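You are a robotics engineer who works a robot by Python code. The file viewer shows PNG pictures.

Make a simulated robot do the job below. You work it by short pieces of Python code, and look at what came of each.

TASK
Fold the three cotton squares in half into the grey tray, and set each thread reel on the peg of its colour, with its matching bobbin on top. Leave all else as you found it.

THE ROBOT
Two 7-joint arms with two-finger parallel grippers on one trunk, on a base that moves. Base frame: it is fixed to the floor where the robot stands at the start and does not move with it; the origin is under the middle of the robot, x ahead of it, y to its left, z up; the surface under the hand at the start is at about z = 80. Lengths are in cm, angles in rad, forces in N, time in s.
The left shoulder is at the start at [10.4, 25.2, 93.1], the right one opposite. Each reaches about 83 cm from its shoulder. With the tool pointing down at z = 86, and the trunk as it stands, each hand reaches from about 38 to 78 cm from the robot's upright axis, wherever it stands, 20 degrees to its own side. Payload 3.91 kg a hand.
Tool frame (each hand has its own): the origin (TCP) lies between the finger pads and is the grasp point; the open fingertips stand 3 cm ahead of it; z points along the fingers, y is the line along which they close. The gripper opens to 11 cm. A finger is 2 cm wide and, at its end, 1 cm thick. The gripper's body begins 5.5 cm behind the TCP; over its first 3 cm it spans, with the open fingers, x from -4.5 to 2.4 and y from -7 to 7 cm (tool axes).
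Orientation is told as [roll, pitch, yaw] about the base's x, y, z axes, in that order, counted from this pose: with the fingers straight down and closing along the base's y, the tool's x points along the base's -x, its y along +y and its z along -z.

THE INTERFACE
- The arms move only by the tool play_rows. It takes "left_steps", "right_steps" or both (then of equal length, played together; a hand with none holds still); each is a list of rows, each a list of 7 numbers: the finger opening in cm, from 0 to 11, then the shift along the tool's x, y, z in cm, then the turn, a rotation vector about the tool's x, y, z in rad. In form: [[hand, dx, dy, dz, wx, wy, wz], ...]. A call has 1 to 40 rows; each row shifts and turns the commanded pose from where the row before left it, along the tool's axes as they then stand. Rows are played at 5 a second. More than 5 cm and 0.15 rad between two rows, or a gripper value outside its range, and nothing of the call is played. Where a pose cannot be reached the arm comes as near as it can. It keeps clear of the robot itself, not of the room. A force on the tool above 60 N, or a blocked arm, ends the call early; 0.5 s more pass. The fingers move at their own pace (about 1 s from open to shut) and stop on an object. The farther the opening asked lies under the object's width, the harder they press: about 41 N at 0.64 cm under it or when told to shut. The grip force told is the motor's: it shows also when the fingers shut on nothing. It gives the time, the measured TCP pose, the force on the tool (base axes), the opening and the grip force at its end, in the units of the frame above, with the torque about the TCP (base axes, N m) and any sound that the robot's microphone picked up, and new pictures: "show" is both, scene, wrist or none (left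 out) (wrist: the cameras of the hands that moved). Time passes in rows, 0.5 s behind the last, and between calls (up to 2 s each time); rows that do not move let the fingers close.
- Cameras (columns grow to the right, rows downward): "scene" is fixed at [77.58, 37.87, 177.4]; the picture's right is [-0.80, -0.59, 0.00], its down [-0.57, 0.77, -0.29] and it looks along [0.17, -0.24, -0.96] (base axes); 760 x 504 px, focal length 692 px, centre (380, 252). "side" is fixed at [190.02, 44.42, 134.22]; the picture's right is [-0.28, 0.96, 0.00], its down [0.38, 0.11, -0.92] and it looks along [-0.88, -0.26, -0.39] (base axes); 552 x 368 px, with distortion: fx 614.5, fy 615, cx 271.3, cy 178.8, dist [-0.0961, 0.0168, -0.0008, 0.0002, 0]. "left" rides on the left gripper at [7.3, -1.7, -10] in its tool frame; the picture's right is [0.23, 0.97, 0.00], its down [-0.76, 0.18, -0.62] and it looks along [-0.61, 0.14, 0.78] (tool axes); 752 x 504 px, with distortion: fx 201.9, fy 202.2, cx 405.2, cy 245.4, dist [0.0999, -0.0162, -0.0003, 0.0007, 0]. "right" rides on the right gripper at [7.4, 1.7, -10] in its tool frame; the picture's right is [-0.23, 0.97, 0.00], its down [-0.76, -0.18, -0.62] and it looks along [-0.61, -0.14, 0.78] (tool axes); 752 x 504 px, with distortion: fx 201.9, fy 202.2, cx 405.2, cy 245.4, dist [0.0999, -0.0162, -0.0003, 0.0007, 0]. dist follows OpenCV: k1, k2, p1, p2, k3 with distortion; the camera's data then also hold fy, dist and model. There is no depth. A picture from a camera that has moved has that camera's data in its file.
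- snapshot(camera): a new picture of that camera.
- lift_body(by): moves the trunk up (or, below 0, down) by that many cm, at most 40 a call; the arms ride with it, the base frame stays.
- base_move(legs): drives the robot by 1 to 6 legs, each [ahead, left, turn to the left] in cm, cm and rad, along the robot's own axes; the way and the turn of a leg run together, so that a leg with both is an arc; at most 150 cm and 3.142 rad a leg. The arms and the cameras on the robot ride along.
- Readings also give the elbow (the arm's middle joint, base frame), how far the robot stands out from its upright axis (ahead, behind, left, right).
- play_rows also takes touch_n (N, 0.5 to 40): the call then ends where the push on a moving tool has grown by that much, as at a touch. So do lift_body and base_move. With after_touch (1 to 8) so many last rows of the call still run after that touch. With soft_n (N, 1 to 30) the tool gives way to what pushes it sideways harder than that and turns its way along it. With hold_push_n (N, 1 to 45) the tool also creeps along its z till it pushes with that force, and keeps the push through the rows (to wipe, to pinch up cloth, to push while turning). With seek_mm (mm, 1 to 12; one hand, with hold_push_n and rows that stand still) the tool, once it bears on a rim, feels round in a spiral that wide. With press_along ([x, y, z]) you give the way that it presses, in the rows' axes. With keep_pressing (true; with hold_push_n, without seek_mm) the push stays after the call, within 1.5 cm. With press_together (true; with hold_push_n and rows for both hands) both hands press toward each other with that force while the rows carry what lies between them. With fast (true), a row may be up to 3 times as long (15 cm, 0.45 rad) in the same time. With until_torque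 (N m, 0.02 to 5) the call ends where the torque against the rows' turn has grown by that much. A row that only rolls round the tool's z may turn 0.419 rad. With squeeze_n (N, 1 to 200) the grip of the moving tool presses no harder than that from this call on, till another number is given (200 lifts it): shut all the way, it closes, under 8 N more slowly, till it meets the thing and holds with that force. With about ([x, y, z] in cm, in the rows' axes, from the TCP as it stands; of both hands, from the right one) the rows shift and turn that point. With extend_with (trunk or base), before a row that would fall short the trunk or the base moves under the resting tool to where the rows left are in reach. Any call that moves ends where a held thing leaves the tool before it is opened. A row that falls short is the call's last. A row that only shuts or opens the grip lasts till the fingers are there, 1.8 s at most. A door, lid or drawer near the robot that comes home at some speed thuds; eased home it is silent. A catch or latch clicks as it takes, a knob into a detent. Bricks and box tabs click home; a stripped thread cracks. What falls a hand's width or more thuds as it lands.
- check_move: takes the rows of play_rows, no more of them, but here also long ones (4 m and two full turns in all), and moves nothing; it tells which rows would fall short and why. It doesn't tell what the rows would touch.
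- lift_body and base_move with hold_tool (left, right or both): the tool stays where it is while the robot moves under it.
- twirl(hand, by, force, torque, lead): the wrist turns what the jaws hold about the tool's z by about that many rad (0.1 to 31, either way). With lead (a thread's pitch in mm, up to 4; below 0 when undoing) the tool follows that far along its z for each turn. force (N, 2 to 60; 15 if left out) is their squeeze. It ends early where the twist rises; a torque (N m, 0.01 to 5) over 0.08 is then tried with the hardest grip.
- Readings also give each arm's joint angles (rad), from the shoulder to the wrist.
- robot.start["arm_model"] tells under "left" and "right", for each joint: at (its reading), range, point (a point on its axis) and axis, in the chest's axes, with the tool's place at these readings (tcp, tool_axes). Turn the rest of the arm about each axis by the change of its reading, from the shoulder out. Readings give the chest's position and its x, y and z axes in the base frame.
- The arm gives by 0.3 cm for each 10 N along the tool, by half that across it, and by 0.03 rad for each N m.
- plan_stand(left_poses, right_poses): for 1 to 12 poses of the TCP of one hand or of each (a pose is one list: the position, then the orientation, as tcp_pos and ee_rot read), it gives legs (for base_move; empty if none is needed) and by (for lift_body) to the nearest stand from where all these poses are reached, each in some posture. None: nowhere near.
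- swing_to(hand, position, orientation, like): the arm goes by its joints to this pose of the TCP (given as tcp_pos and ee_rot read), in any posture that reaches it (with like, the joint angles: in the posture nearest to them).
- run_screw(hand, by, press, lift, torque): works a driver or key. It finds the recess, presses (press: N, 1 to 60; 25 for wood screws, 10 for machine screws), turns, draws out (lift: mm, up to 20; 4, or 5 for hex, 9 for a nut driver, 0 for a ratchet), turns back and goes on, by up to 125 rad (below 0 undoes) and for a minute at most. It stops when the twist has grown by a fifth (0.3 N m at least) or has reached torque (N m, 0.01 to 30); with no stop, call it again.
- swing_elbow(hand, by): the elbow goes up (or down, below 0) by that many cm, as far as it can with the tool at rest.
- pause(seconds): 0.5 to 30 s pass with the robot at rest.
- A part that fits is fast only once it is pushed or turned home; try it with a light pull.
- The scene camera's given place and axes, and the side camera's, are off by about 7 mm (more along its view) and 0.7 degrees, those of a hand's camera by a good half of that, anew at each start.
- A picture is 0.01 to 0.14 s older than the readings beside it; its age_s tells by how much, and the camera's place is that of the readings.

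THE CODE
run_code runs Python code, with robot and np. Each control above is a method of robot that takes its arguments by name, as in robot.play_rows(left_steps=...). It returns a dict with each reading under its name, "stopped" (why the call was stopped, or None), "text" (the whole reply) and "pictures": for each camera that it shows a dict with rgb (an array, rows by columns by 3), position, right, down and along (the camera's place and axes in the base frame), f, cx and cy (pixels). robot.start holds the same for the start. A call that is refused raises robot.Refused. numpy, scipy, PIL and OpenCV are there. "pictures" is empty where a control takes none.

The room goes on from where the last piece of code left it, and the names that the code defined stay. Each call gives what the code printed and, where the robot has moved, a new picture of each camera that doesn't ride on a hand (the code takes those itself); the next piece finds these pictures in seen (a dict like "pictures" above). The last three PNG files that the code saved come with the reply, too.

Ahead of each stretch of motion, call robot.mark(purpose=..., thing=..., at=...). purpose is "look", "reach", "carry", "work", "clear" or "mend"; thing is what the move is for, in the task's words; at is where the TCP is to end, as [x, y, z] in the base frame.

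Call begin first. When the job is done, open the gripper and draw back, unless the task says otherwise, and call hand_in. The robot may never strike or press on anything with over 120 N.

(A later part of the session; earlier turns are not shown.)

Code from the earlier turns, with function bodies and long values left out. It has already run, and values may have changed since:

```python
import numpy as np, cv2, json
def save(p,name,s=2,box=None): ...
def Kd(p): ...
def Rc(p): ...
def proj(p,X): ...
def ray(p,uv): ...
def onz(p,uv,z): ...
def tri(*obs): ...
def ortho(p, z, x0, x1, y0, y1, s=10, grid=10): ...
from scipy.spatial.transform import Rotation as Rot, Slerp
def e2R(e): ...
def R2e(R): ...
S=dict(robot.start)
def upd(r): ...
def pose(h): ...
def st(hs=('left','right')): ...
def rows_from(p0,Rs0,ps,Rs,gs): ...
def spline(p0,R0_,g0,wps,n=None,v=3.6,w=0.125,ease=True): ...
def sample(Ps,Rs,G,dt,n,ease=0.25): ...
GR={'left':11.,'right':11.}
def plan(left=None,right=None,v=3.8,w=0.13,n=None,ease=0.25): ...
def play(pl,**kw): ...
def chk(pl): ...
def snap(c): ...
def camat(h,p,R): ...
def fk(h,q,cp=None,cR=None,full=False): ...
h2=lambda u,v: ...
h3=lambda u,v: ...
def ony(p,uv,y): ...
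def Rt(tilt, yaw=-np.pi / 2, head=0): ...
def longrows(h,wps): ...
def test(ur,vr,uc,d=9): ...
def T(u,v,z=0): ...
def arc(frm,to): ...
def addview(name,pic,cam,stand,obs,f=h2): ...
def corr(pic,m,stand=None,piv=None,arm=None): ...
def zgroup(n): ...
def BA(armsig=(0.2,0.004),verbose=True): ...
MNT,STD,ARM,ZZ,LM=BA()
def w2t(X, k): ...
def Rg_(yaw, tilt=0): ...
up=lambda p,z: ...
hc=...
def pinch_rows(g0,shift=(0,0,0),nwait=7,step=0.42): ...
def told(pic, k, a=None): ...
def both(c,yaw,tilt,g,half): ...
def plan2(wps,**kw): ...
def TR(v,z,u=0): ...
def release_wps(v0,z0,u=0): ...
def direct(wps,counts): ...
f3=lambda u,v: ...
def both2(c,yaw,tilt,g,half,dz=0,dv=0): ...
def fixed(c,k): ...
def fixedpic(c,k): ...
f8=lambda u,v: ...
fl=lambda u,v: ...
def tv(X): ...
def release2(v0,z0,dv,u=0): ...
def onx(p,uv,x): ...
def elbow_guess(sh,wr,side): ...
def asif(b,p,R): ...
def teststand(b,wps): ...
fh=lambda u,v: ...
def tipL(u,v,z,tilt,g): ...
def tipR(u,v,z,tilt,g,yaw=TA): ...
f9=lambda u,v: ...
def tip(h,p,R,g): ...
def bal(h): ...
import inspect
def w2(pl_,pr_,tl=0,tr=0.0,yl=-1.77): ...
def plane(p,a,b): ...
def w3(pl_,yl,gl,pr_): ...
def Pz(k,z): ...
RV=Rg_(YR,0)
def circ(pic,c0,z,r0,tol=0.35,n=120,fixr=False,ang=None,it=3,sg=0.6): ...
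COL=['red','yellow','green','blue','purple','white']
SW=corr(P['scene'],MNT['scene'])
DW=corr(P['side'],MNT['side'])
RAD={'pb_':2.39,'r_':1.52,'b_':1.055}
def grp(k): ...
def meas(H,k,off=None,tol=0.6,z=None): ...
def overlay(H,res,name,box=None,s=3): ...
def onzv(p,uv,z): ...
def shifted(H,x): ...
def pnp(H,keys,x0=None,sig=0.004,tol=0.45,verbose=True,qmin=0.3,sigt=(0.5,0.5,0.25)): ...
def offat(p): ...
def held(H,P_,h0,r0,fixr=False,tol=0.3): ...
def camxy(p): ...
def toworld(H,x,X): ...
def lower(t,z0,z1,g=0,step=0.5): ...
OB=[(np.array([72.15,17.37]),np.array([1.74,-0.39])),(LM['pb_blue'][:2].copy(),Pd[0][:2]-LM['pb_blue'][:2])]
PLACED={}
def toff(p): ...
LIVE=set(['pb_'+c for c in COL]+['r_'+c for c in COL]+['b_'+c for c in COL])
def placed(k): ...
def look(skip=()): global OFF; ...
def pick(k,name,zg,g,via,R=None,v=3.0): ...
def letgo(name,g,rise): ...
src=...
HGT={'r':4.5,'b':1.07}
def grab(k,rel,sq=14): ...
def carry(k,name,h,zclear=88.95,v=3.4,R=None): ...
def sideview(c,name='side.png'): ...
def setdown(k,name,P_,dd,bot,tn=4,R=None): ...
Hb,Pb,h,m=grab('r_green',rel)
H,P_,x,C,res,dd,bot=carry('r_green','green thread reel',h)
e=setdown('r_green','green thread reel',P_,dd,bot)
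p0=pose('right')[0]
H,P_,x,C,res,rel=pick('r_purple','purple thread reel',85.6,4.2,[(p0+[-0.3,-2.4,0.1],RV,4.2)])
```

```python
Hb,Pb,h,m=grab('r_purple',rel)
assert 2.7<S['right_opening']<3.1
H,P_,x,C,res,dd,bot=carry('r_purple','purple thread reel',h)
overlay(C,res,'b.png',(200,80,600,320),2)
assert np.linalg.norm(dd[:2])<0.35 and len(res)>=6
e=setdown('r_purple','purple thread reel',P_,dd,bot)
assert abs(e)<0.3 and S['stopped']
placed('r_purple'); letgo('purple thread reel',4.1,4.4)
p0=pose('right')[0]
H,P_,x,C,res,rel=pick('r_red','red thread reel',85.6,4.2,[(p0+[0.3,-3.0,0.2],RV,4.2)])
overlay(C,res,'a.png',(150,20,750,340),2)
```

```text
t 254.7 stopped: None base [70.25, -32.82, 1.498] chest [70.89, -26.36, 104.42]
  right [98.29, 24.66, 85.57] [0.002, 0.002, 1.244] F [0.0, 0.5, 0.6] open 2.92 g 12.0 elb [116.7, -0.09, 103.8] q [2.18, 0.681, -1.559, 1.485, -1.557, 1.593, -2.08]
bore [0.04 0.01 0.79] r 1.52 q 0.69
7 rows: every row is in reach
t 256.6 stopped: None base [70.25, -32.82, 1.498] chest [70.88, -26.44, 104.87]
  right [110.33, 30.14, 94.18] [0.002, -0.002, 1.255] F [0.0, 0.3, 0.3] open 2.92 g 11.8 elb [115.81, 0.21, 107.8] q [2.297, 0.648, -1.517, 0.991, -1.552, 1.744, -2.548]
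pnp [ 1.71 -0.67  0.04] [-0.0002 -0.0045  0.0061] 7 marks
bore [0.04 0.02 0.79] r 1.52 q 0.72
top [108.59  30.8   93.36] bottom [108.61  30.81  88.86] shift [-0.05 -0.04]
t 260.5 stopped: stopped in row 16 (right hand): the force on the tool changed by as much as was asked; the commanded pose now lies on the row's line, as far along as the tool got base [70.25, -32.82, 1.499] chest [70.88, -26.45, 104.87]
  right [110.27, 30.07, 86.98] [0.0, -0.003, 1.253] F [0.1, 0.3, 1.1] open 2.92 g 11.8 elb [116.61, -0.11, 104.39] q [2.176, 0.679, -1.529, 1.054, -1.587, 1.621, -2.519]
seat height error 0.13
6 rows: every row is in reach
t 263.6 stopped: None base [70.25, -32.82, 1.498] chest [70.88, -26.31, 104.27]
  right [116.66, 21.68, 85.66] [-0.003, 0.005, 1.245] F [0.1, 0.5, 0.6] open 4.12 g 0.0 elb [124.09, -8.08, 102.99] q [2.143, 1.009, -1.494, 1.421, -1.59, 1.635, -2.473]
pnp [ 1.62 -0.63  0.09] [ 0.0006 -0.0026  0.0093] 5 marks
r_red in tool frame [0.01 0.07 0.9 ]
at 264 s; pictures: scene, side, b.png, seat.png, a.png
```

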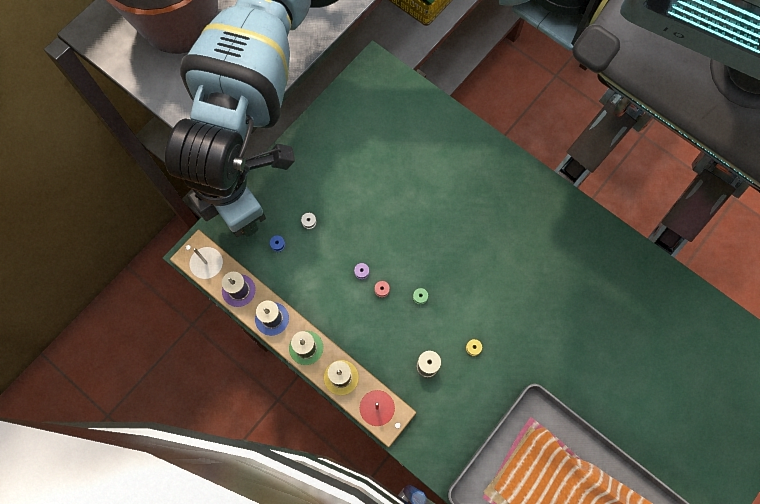

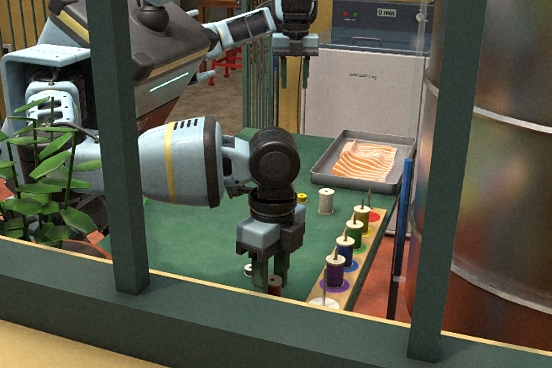

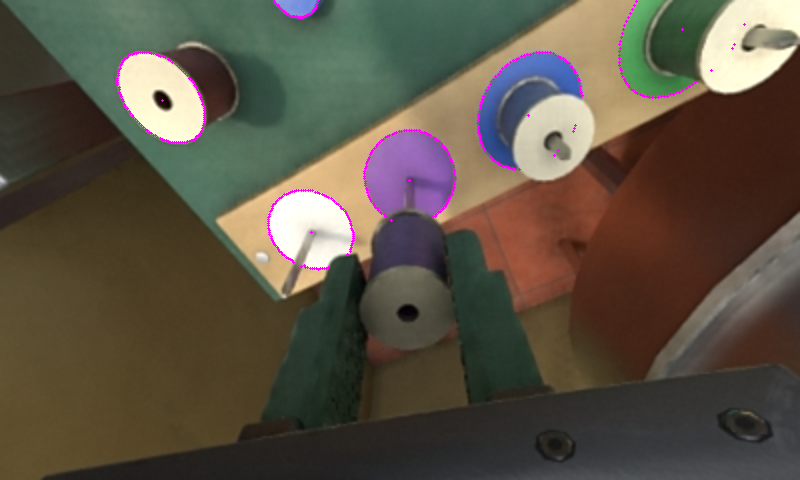

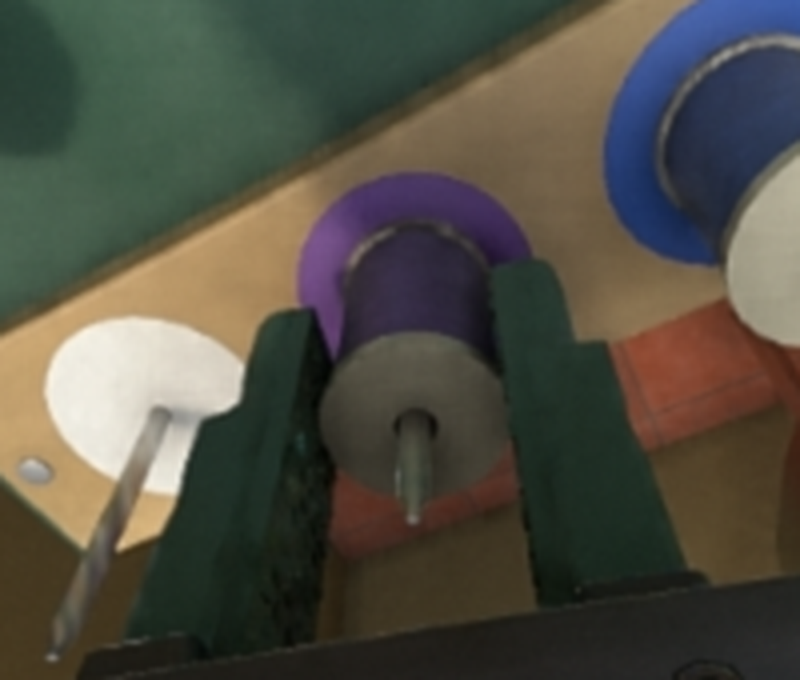

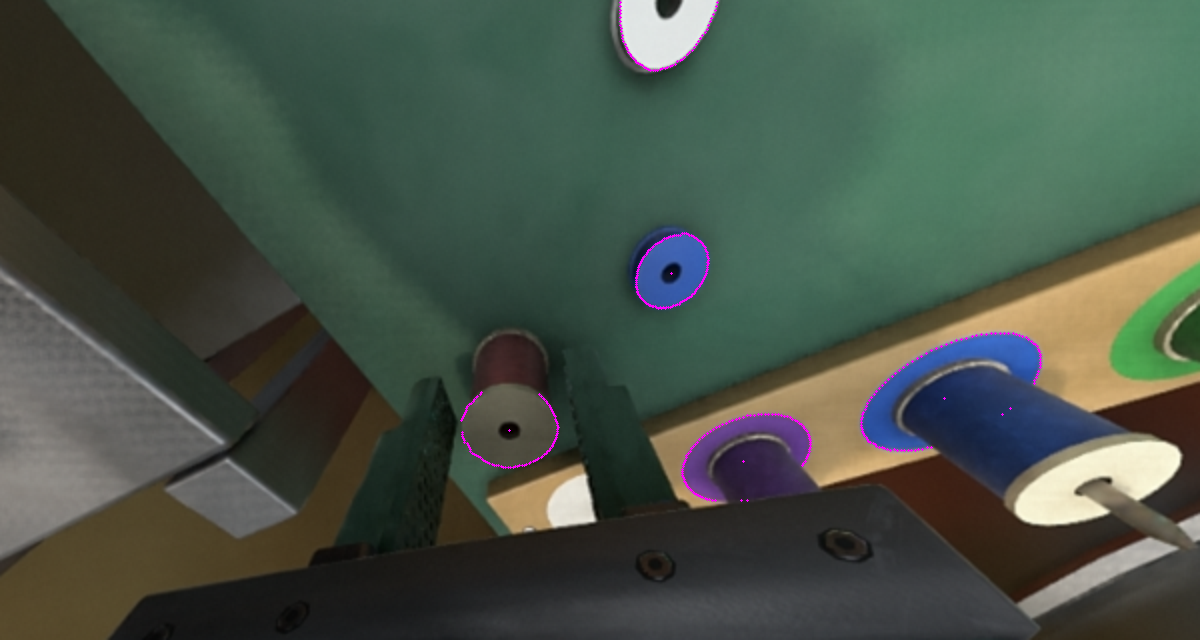

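```python
Hb,Pb,h,m=grab('r_red',rel)
assert 2.7<S['right_opening']<3.1
H,P_,x,C,res,dd,bot=carry('r_red','red thread reel',h)
overlay(C,res,'b.png',(200,80,700,320),2)
assert np.linalg.norm(dd[:2])<0.35 and len(res)>=5
e=setdown('r_red','red thread reel',P_,dd,bot)
assert abs(e)<0.3 and S['stopped']
placed('r_red'); letgo('red thread reel',4.1,4.0)
p0=pose('right')[0]
H,P_,x,C,res,rel=pick('r_white','white thread reel',85.6,4.2,[(p0+[-0.9,-3.0,0.0],RV,4.2)])
overlay(C,res,'a.png',(100,20,700,340),2)
```

```text
t 264.9 stopped: None base [70.25, -32.82, 1.498] chest [70.88, -26.31, 104.27]
  right [116.62, 21.65, 85.71] [-0.005, 0.005, 1.245] F [0.4, 0.5, 0.7] open 2.88 g 11.2 elb [124.09, -8.08, 102.99] q [2.143, 1.009, -1.492, 1.424, -1.592, 1.635, -2.47]
bore [0.02 0.03 0.9 ] r 1.51 q 0.74
14 rows: every row is in reach
t 268.1 stopped: None base [70.25, -32.82, 1.498] chest [70.9, -26.26, 103.94]
  right [84.79, 31.7, 94.45] [0.007, 0.002, 1.253] F [0.3, 0.4, 0.4] open 2.88 g 10.9 elb [101.4, 6.21, 107.81] q [2.311, 0.178, -1.478, 0.911, -1.525, 1.745, -2.15]
pnp [ 1.86 -0.47  0.03] [ 0.002  -0.0037  0.0061] 10 marks
bore [0.01 0.   0.9 ] r 1.51 q 0.70
top [82.92 32.21 93.55] bottom [82.9  32.22 89.05] shift [0.04 0.06]
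t 272.1 stopped: stopped in row 17 (right hand): the force on the tool changed by as much as was asked; the commanded pose now lies on the row's line, as far along as the tool got base [70.25, -32.82, 1.498] chest [70.9, -26.26, 103.94]
  right [84.87, 31.75, 87.09] [-0.003, -0.002, 1.246] F [0.2, 0.4, 1.1] open 2.88 g 11.5 elb [102.41, 6.39, 104.11] q [2.201, 0.206, -1.518, 0.979, -1.58, 1.639, -2.114]
seat height error 0.16
5 rows: every row is in reach
t 275.1 stopped: None base [70.25, -32.82, 1.498] chest [70.9, -26.26, 103.94]
  right [82.44, 23.01, 85.6] [0.0, 0.0, 1.255] F [-0.1, 0.5, 0.5] open 4.08 g 0.1 elb [107.51, 5.0, 102.79] q [2.161, 0.365, -1.508, 1.482, -1.583, 1.63, -1.78]
pnp [ 1.8  -0.45  0.14] [-0.0026 -0.0029  0.0072] 7 marks
r_white in tool frame [-0.05 -0.07  0.77]
at 275 s; pictures: scene, side, b.png, seat.png, a.png
```

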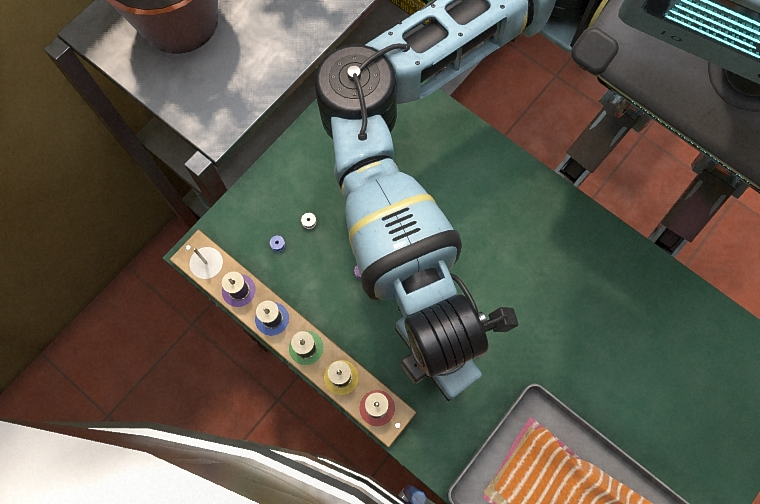

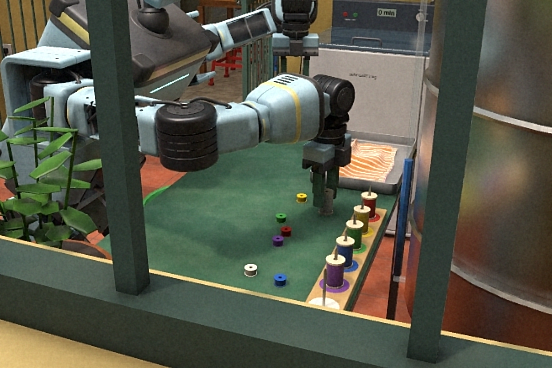

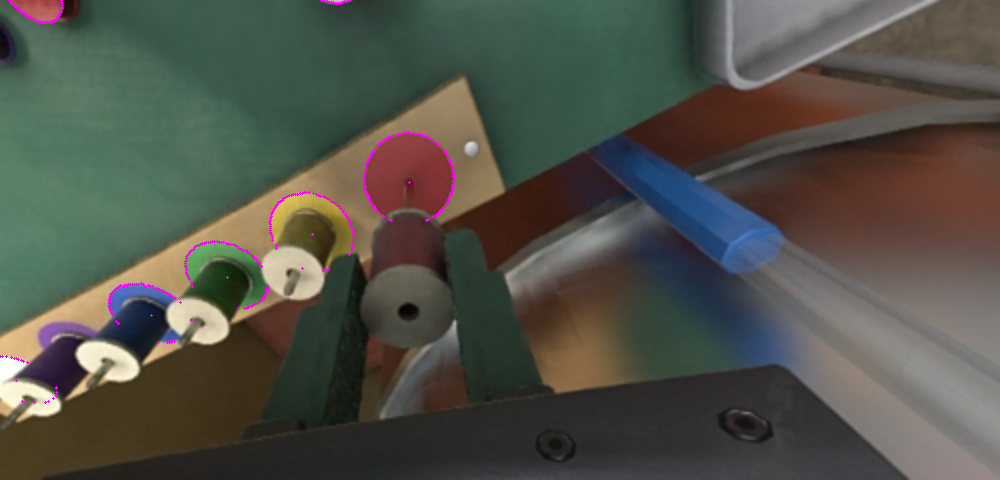

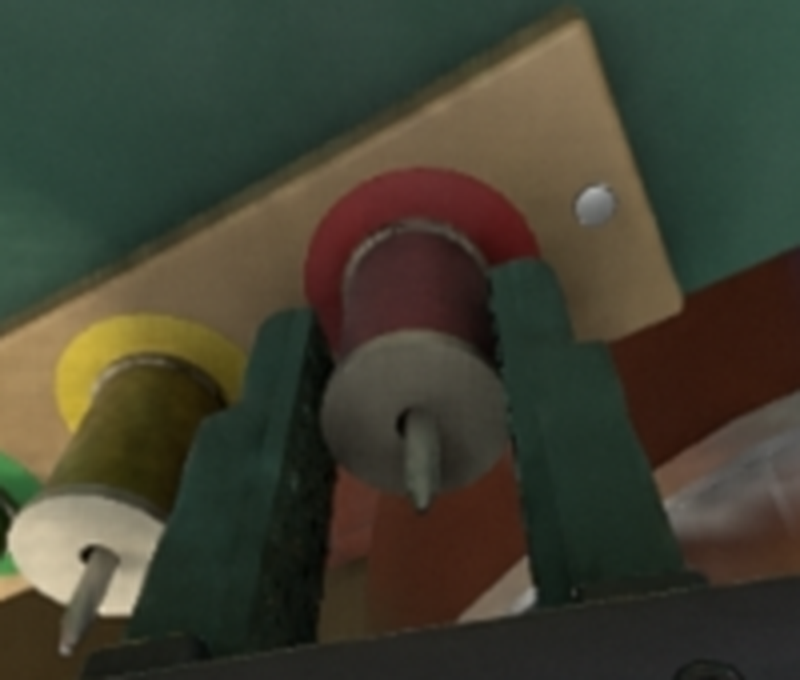

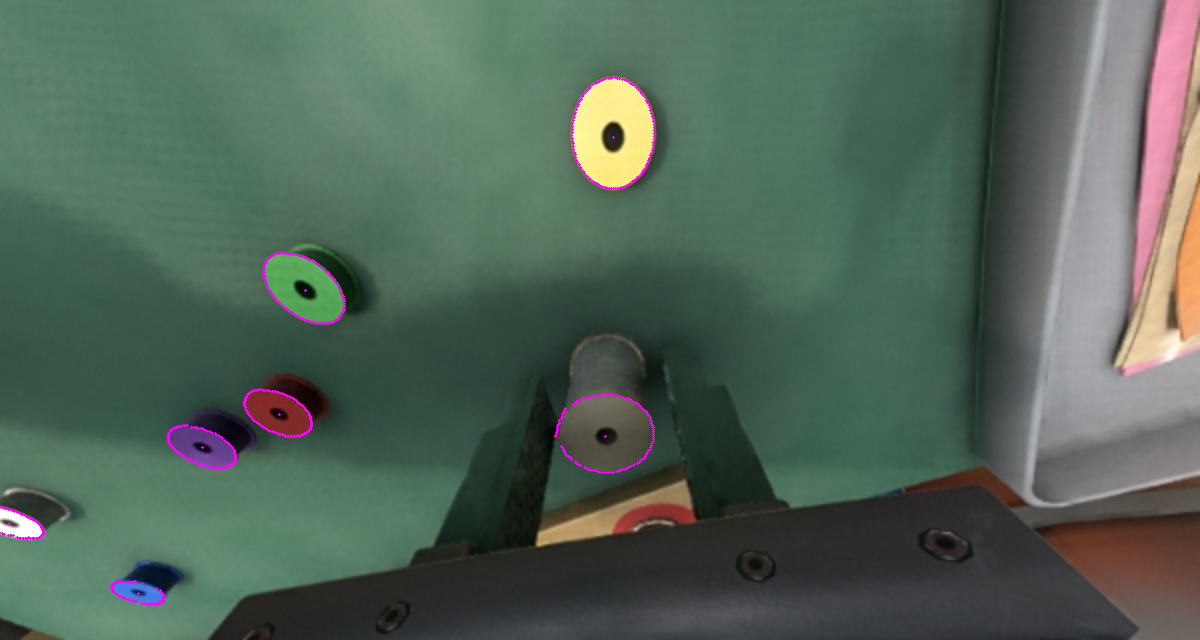

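```python
HGT={'r':4.65,'b':1.2}
exec(inspect.getsource(setdown).replace('86.03','86.18'))
Hb,Pb,h,m=grab('r_white',rel)
assert 2.7<S['right_opening']<3.1
H,P_,x,C,res,dd,bot=carry('r_white','white thread reel',h,zclear=88.85)
overlay(C,res,'b.png',(200,20,750,320),2)
assert np.linalg.norm(dd[:2])<0.35 and len(res)>=4
e=setdown('r_white','white thread reel',P_,dd,bot)
assert abs(e)<0.3 and S['stopped']
placed('r_white'); letgo('white thread reel',4.1,4.0)
p0=pose('right')[0]
H,P_,x,C,res,rel=pick('b_white','white bobbin',83.75,3.4,[(p0+[-1.1,-3.2,0.0],RV,4.0)])
overlay(C,res,'a.png',(100,20,700,340),2)
```

```text
t 276.4 stopped: None base [70.25, -32.82, 1.498] chest [70.9, -26.26, 103.94]
  right [82.43, 23.01, 85.6] [0.002, 0.0, 1.255] F [0.1, 0.5, 0.4] open 2.9 g 11.4 elb [107.51, 5.0, 102.79] q [2.161, 0.367, -1.508, 1.484, -1.583, 1.63, -1.778]
bore [-0.03 -0.01  0.77] r 1.50 q 0.77
14 rows: every row is in reach
t 279.6 stopped: None base [70.25, -32.82, 1.498] chest [70.9, -26.25, 103.9]
  right [116.7, 29.64, 94.45] [-0.003, -0.001, 1.248] F [-0.1, 0.4, 0.2] open 2.9 g 11.4 elb [116.9, -0.51, 106.9] q [2.307, 0.689, -1.464, 0.866, -1.618, 1.789, -2.71]
pnp [ 1.65 -0.7   0.03] [-0.     -0.0021  0.0058] 5 marks
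bore [-0.06  0.03  0.77] r 1.50 q 0.84
top [115.02  30.43  93.67] bottom [115.05  30.43  89.02] shift [-0.07 -0.05]
t 283.8 stopped: stopped in row 17 (right hand): the force on the tool changed by as much as was asked; the commanded pose now lies on the row's line, as far along as the tool got base [70.25, -32.82, 1.499] chest [70.89, -26.27, 103.9]
  right [116.57, 29.57, 87.01] [-0.005, -0.002, 1.245] F [-0.1, 0.4, 1.0] open 2.9 g 12.4 elb [118.0, -1.11, 103.32] q [2.178, 0.733, -1.47, 0.955, -1.632, 1.663, -2.667]
seat height error 0.05
8 rows: every row is in reach
t 287.2 stopped: None base [70.25, -32.82, 1.498] chest [70.9, -26.29, 104.06]
  right [109.04, 15.84, 83.63] [-0.004, -0.002, 1.253] F [0.0, 0.5, 0.3] open 3.4 g 0.0 elb [125.41, -10.28, 101.6] q [2.073, 1.084, -1.461, 1.817, -1.609, 1.611, -2.166]
pnp [ 1.64 -0.57  0.1 ] [-0.0001 -0.0025  0.0068] 4 marks
b_white in tool frame [0.11 0.12 2.28]
at 287 s; pictures: scene, side, b.png, seat.png, a.png
```

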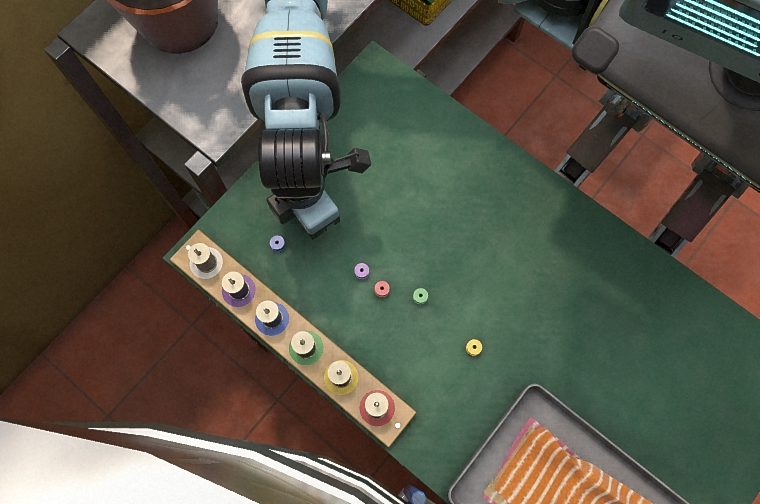

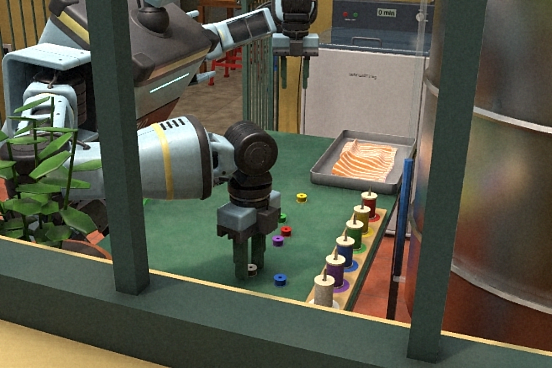

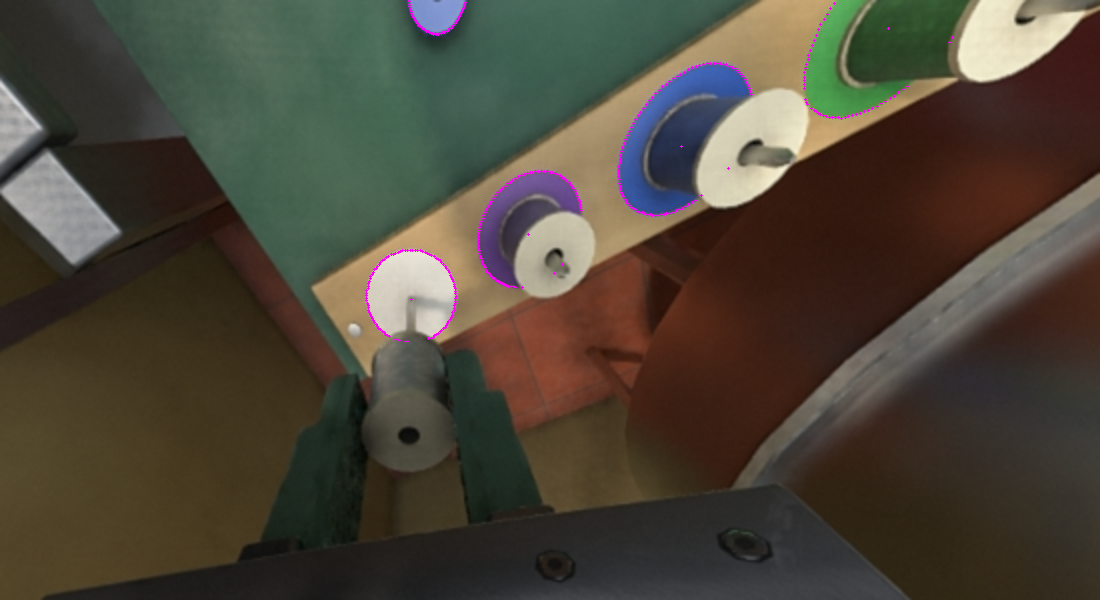

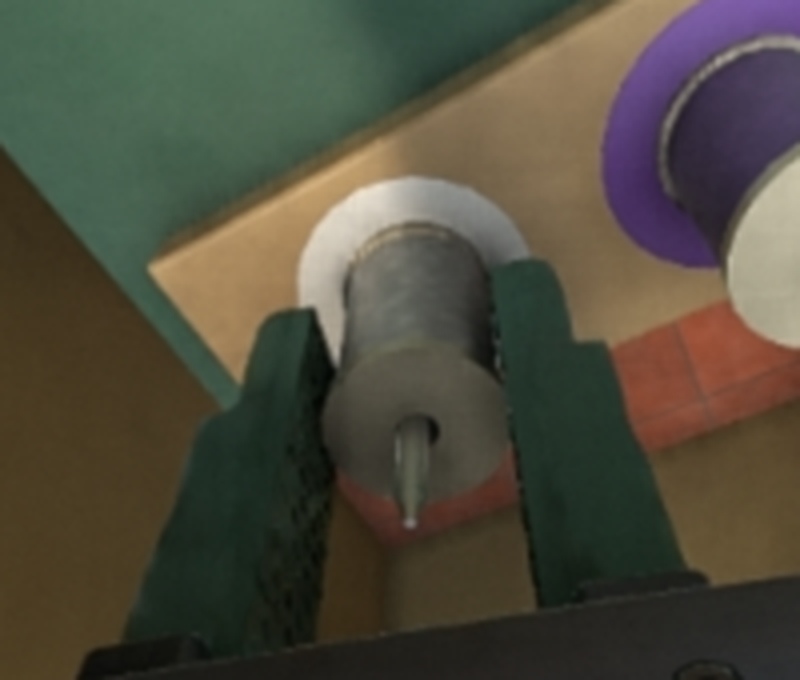

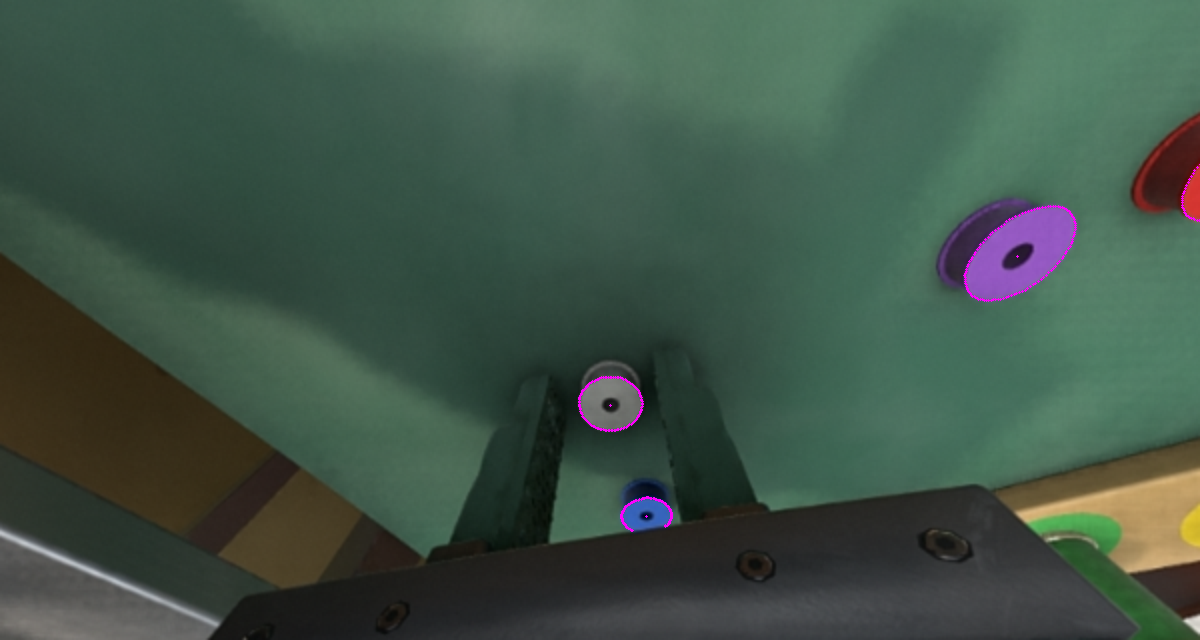

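```python
SW['rgb']=snap('scene')['rgb']
for c_ in COL:
    c,r,q,_=circ(SW,LM['pb_'+c_],86.18,1.52,0.3); print(c_,np.round(c-LM['pb_'+c_][:2],2),'r %.2f q %.2f'%(r,q))
    if q>0.7: LM['r_'+c_]=np.r_[c,86.18]; LIVE.add('r_'+c_)
def placed(k):
    c=k[k.index('_')+1:]; LM[k]=np.r_[LM['pb_'+c][:2],87.38]; LIVE.discard(k); LIVE.discard('r_'+c); PLACED[k]=1
Hb,Pb,h,m=grab('b_white',rel,sq=10)
assert 1.7<S['right_opening']<2.2
H,P_,x,C,res,dd,bot=carry('b_white','white bobbin',h,zclear=88.9)
overlay(C,res,'b.png',(200,20,750,320),2); save(H,'a.png',8,(350,150,460,260))
sideview('white')
```

```text
red [ 0.08 -0.03] r 1.51 q 1.00
yellow [ 0.04 -0.06] r 1.51 q 0.97
green [-0.06  0.05] r 1.52 q 0.99
blue [-0.04 -0.05] r 1.51 q 0.96
purple [-0.12 -0.05] r 1.51 q 1.00
white [-0.13 -0.07] r 1.51 q 0.87
t 288.6 stopped: None base [70.25, -32.82, 1.498] chest [70.89, -26.28, 104.06]
  right [109.09, 15.86, 83.72] [-0.004, -0.002, 1.253] F [-0.2, 0.5, 0.4] open 2.04 g 6.4 elb [125.41, -10.28, 101.6] q [2.075, 1.084, -1.459, 1.815, -1.607, 1.613, -2.168]
bore [0.17 0.03 2.28] r 1.05 q 0.91
8 rows: every row is in reach
t 290.7 stopped: None base [70.25, -32.82, 1.498] chest [70.9, -26.26, 103.86]
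  right [116.74, 29.71, 92.44] [0.004, 0.002, 1.255] F [-0.1, 0.3, 0.2] open 2.04 g 6.6 elb [117.21, -0.59, 105.7] q [2.264, 0.7, -1.44, 0.885, -1.634, 1.765, -2.712]
pnp [ 1.87 -0.68 -0.04] [ 0.0002 -0.0101  0.0054] 7 marks
bore [0.13 0.04 2.28] r 1.04 q 0.66
top [114.87  30.3   90.25] bottom [114.87  30.3   89.05] shift [0.09 0.09]
at 291 s; pictures: scene, side, b.png, a.png, side.png
```

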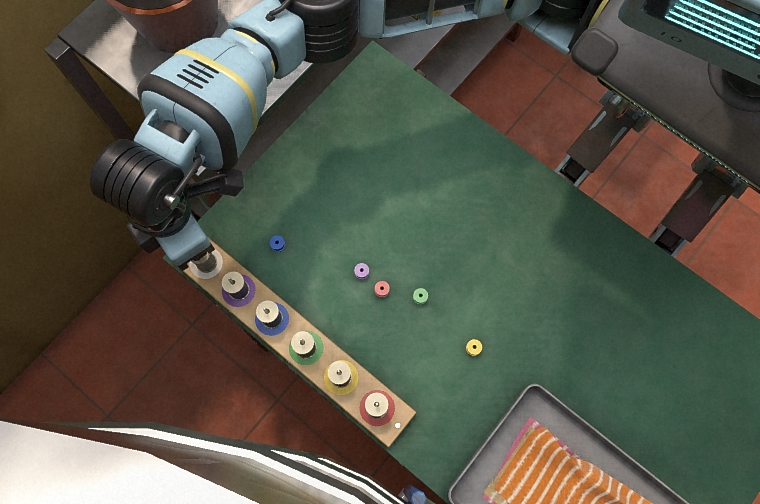

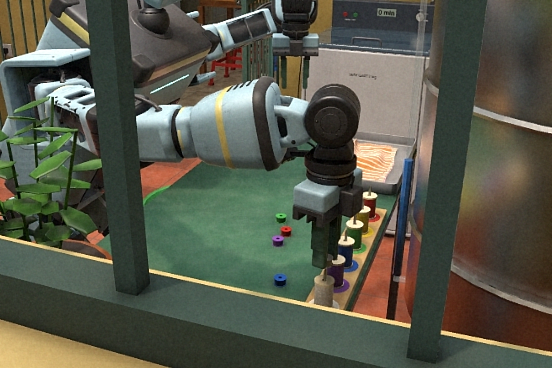

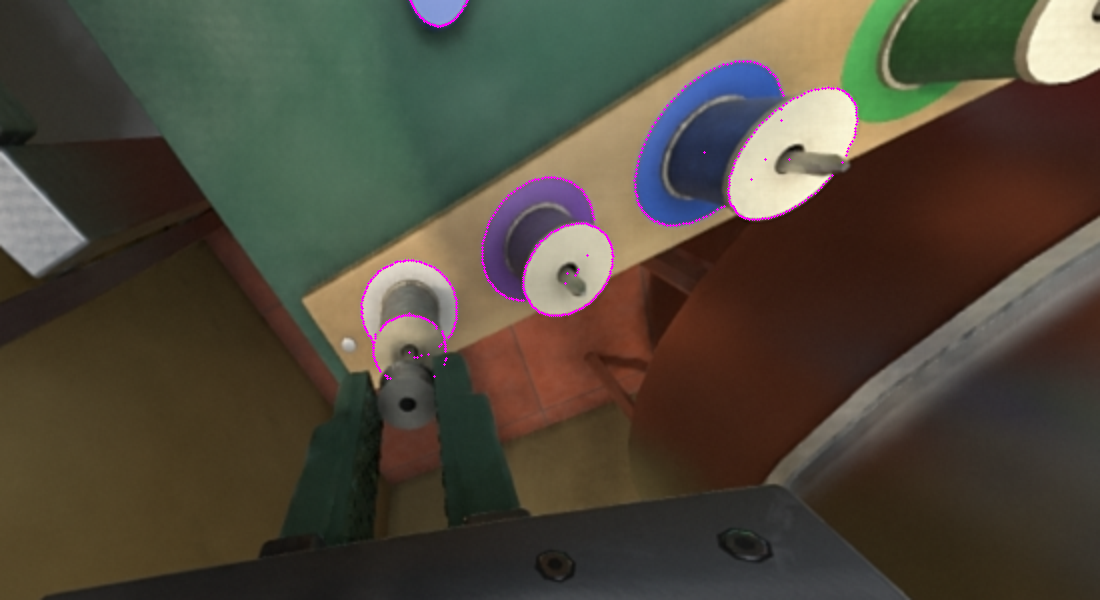

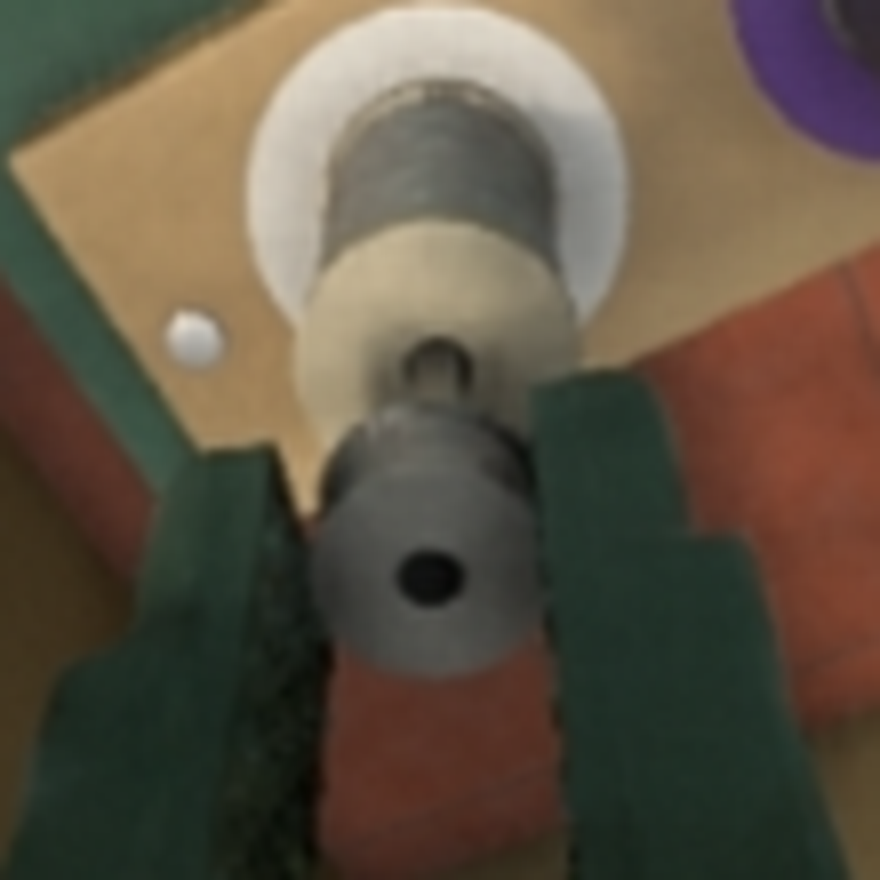

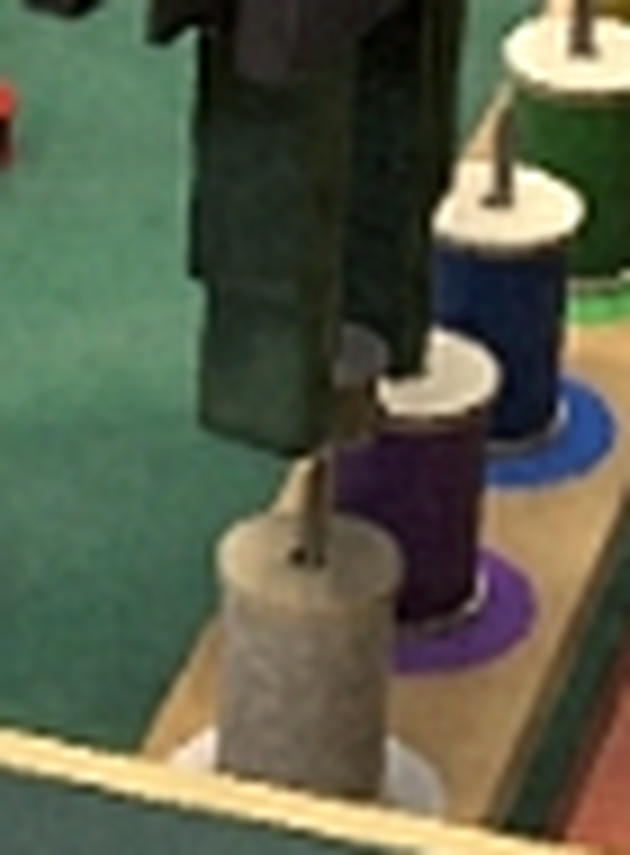

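```python
dd[:2]=[0.06,0.08]
e=setdown('b_white','white bobbin',P_,dd,bot,tn=3)
assert abs(e)<0.3 and S['stopped']
placed('b_white'); letgo('white bobbin',3.3,2.4)
p0=pose('right')[0]
H,P_,x,C,res,rel=pick('b_blue','blue bobbin',83.78,3.4,[(p0+[-1.3,-3.6,0.0],RV,3.4)])
overlay(C,res,'a.png',(100,20,700,340),2)
```

```text
t 292.7 stopped: stopped in row 8 (right hand): the force on the tool changed by as much as was asked; the commanded pose now lies on the row's line, as far along as the tool got base [70.25, -32.82, 1.499] chest [70.89, -26.26, 103.86]
  right [116.74, 29.84, 90.1] [-0.004, -0.007, 1.245] F [0.0, 0.5, 0.0] open 2.04 g 5.8 elb [117.6, -0.79, 104.58] q [2.224, 0.714, -1.443, 0.915, -1.644, 1.721, -2.688]
seat height error 0.53
Traceback (most recent call last):
  File "code100", line 4, in <module>
    assert abs(e)<0.3 and S['stopped']
           ^^^^^^^^^^^^^^^^^^^^^^^^^^^
AssertionError
at 293 s; pictures: scene, side, seat.png
```

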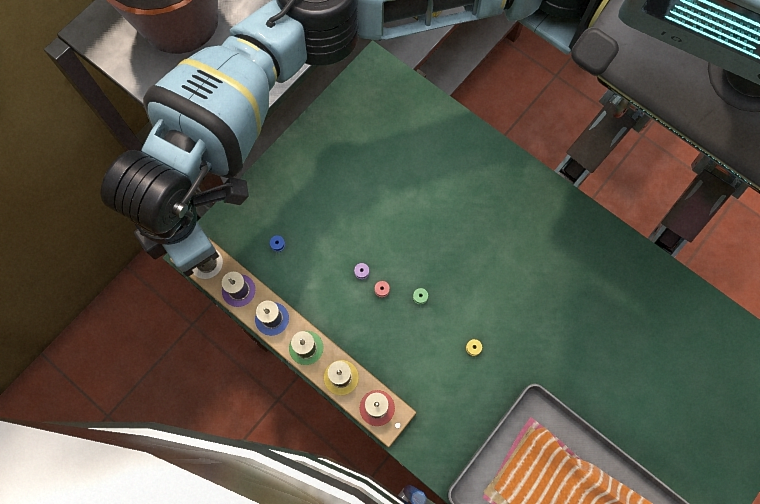

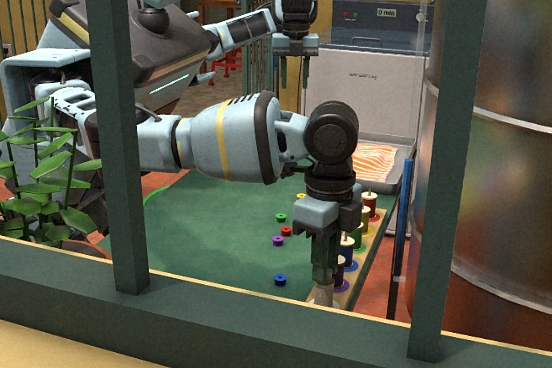

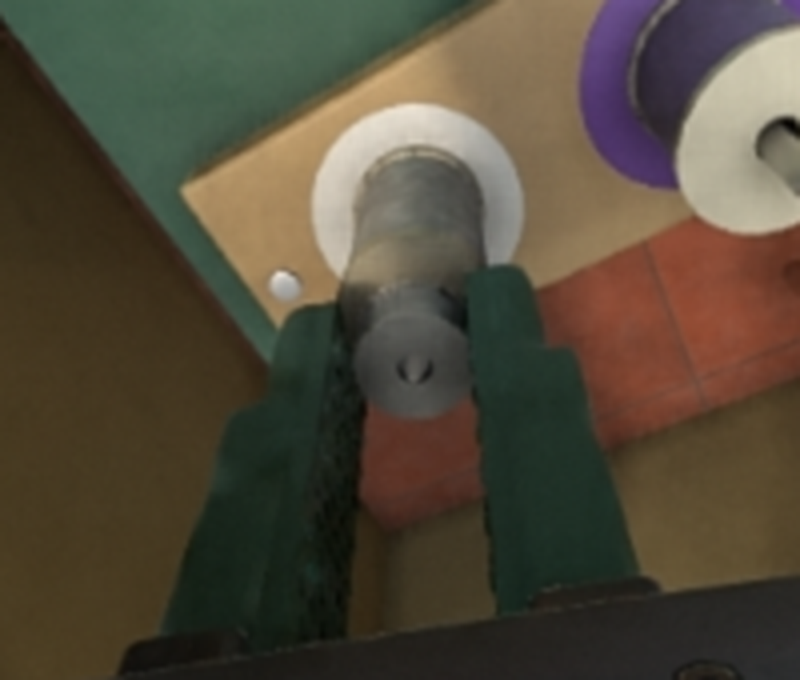

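```python
placed('b_white'); letgo('white bobbin',3.3,2.2)
Hs=hc(snap('right'),'right'); save(Hs,'seat.png',4,(300,130,500,300))
p0=pose('right')[0]
H,P_,x,C,res,rel=pick('b_blue','blue bobbin',83.78,3.4,[(p0+[-1.3,-3.6,-0.2],RV,3.4)])
overlay(C,res,'a.png',(100,20,700,340),2)
DW['rgb']=snap('side')['rgb']; save(DW,'side.png',7,(290,180,400,320))
```

```text
7 rows: every row is in reach
t 296.0 stopped: None base [70.25, -32.82, 1.498] chest [70.9, -26.26, 103.86]
  right [110.43, 21.26, 83.74] [0.002, 0.002, 1.253] F [0.0, 0.6, 0.4] open 3.36 g 0.0 elb [123.18, -6.79, 101.01] q [2.066, 0.96, -1.424, 1.559, -1.627, 1.634, -2.3]
pnp [ 1.73 -0.58  0.05] [-0.0014 -0.0021  0.0042] 2 marks
b_blue in tool frame [-0.06 -0.05  2.43]
at 296 s; pictures: scene, side, seat.png, a.png, side.png
```

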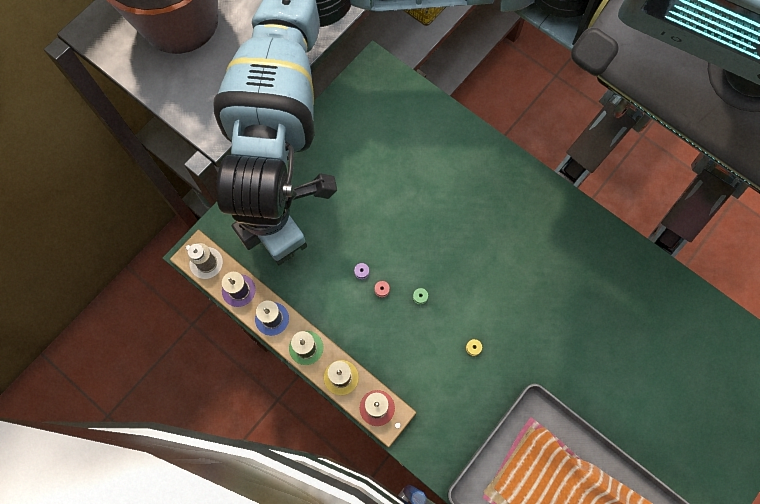

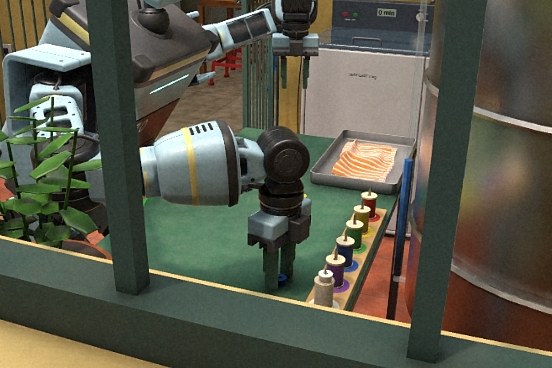

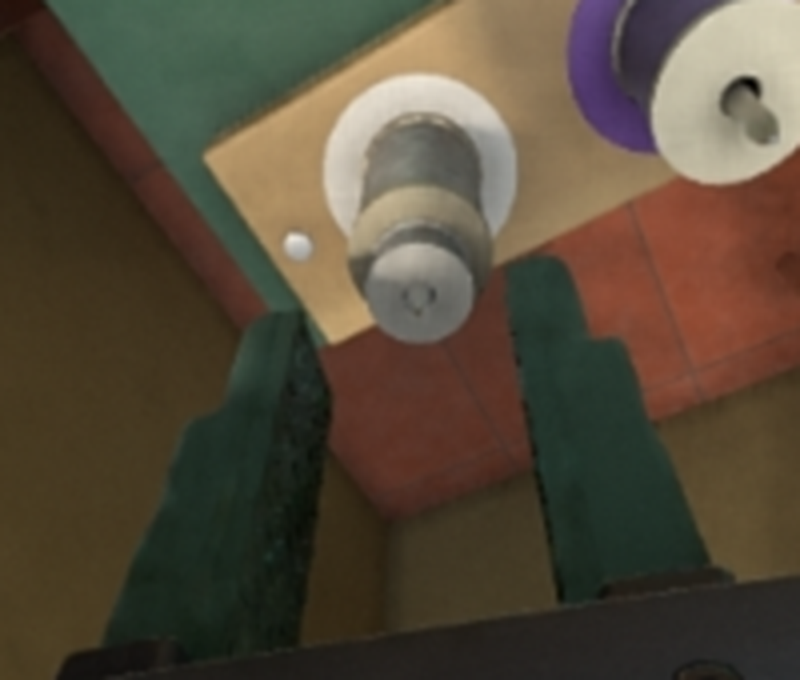

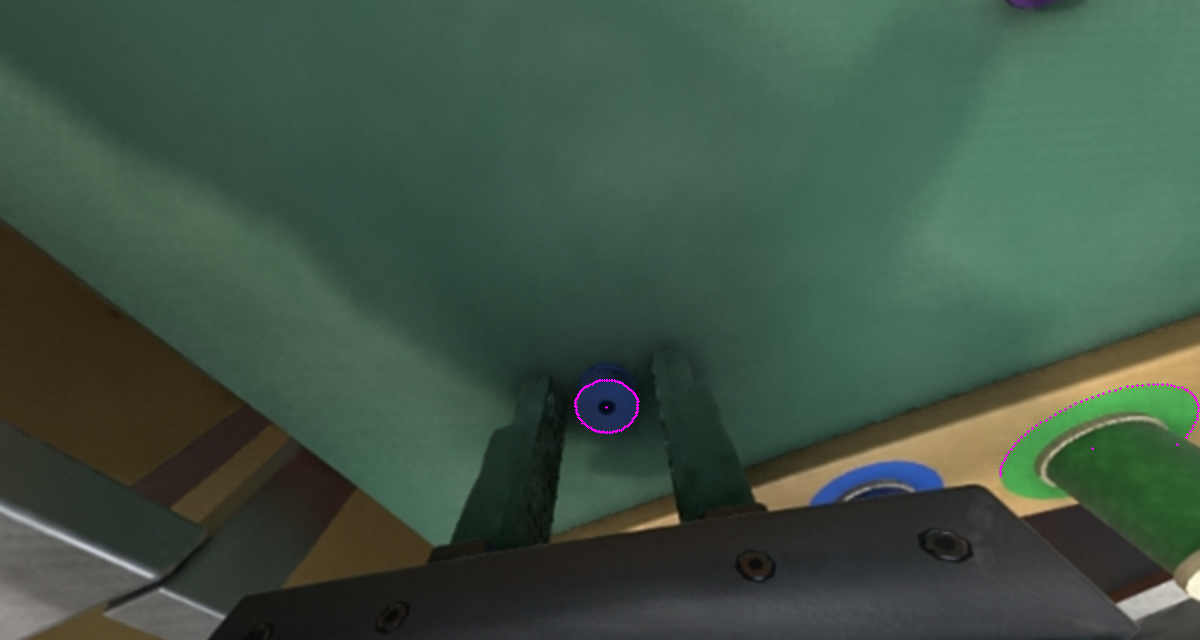

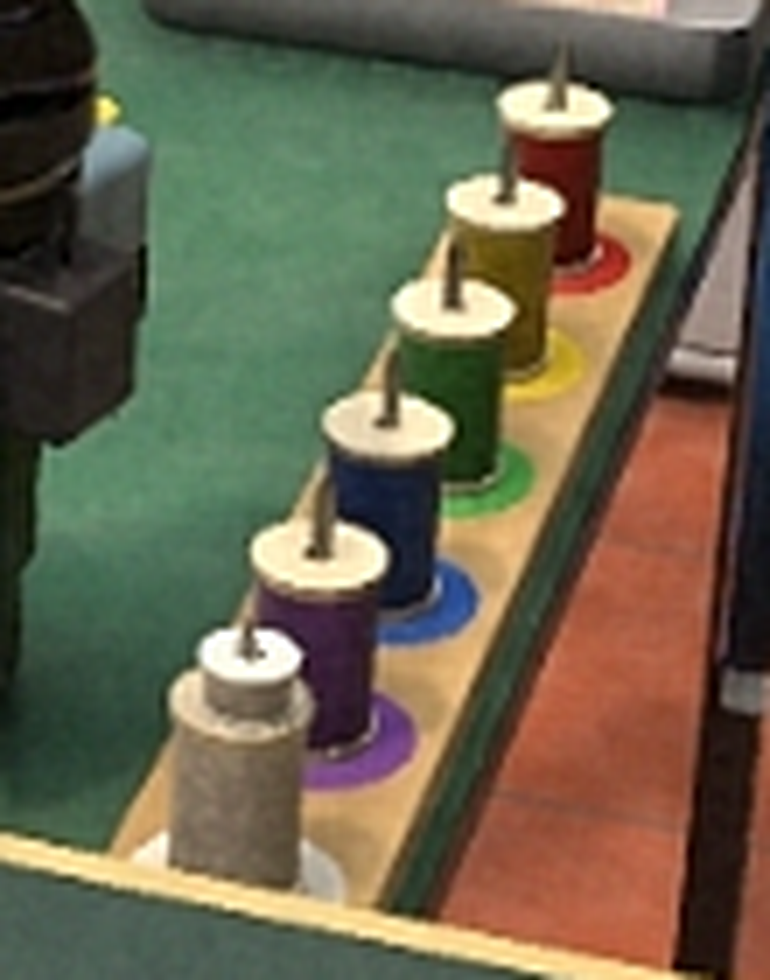

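```python
def setbob(k,name,P_,dd,zg):
    t=P_[0]+np.r_[dd[:2],0]; z1=zg+6.15
    ps=[up(t,z) for z in np.r_[P_[0][2]-0.25,np.linspace(P_[0][2]-0.7,z1+0.5,4),z1+0.2,z1-0.05,z1-0.3]]
    robot.mark(purpose="carry",thing=name,at=up(t,z1).tolist())
    play({'right_steps':rows_from(*pose('right'),ps,[RV]*len(ps),[0]*len(ps))},touch_n=3); st(['right'])
    e=pose('right')[0][2]-z1; print('seat height error %.2f'%e)
    H=hc(snap('right'),'right'); save(H,'seat.png',4,(300,130,500,300))
    return e
def bobbin(k,name,rel,P_):
    z0=P_[0][2]
    upd(robot.play_rows(right_steps=[[0,0,0,0,0,0,0]],squeeze_n=10)); GR['right']=0; st(['right'])
    assert 1.7<S['right_opening']<2.2
    H=hc(snap('right'),'right'); Pb=pose('right'); zg=Pb[0][2]
    h,r,q,m=held(H,Pb,np.array([rel[0],0,rel[2]+zg-z0]),1.05); print('bore',np.round(h,2),'r %.2f q %.2f'%(r,q)); LIVE.discard(k)
    assert np.linalg.norm(h[:2]-[rel[0],0])<0.25
    H,P2,x,C,res,dd,bot=carry(k,name,h,zclear=88.9)
    overlay(C,res,'b.png',(200,60,650,320),2)
    assert np.linalg.norm(dd[:2])<0.3 and len(res)>=4
    return setbob(k,name,P2,dd,zg)
e=bobbin('b_blue','blue bobbin',rel,P_)
assert abs(e)<0.4
placed('b_blue'); letgo('blue bobbin',3.2,2.2)
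p0=pose('right')[0]; RT=Rg_(0.65,0)
H,P_,x,C,res,rel=pick('b_purple','purple bobbin',83.76,3.2,[(p0+[-1.3,-3.6,-0.2],Rg_(1.1,0),3.2)],R=RT)
overlay(C,res,'a.png',(100,20,700,340),2)
```

```text
t 297.4 stopped: None base [70.25, -32.82, 1.498] chest [70.9, -26.26, 103.86]
  right [110.41, 21.27, 83.81] [0.002, 0.002, 1.253] F [-0.1, 0.5, 0.4] open 2.02 g 12.1 elb [123.18, -6.79, 101.01] q [2.068, 0.96, -1.424, 1.559, -1.627, 1.635, -2.3]
bore [-0.06  0.    2.5 ] r 1.05 q 0.82
7 rows: every row is in reach
t 299.2 stopped: None base [70.25, -32.82, 1.498] chest [70.87, -26.24, 103.88]
  right [103.89, 30.44, 92.58] [-0.002, 0.002, 1.244] F [0.1, 0.5, 0.3] open 2.02 g 12.0 elb [113.81, 1.9, 105.5] q [2.244, 0.574, -1.414, 1.077, -1.607, 1.777, -2.382]
pnp [ 1.97 -0.63  0.06] [-0.0001 -0.0107  0.0061] 10 marks
bore [-0.02 -0.03  2.5 ] r 1.07 q 0.80
top [102.05  31.1   90.06] bottom [102.06  31.09  88.86] shift [0.09 0.05]
t 301.0 stopped: None base [70.25, -32.82, 1.498] chest [70.89, -26.27, 103.89]
  right [103.98, 30.5, 89.78] [-0.001, 0.0, 1.253] F [0.3, 0.4, 2.7] open 2.02 g 11.5 elb [114.1, 1.69, 104.11] q [2.199, 0.586, -1.422, 1.098, -1.625, 1.73, -2.384]
seat height error -0.18
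8 rows: every row is in reach
t 304.4 stopped: None base [70.25, -32.82, 1.498] chest [70.9, -26.27, 103.88]
  right [98.04, 17.48, 83.73] [-0.004, 0.002, 0.649] F [0.0, 0.4, 0.5] open 3.22 g 0.1 elb [120.52, -3.6, 100.69] q [2.07, 0.834, -1.442, 1.824, -1.618, 1.644, -1.307]
pnp [ 1.7  -0.36  0.08] [ 0.0015 -0.0005  0.0079] 4 marks
b_purple in tool frame [0.   0.05 2.4 ]
at 304 s; pictures: scene, side, b.png, seat.png, a.png
```

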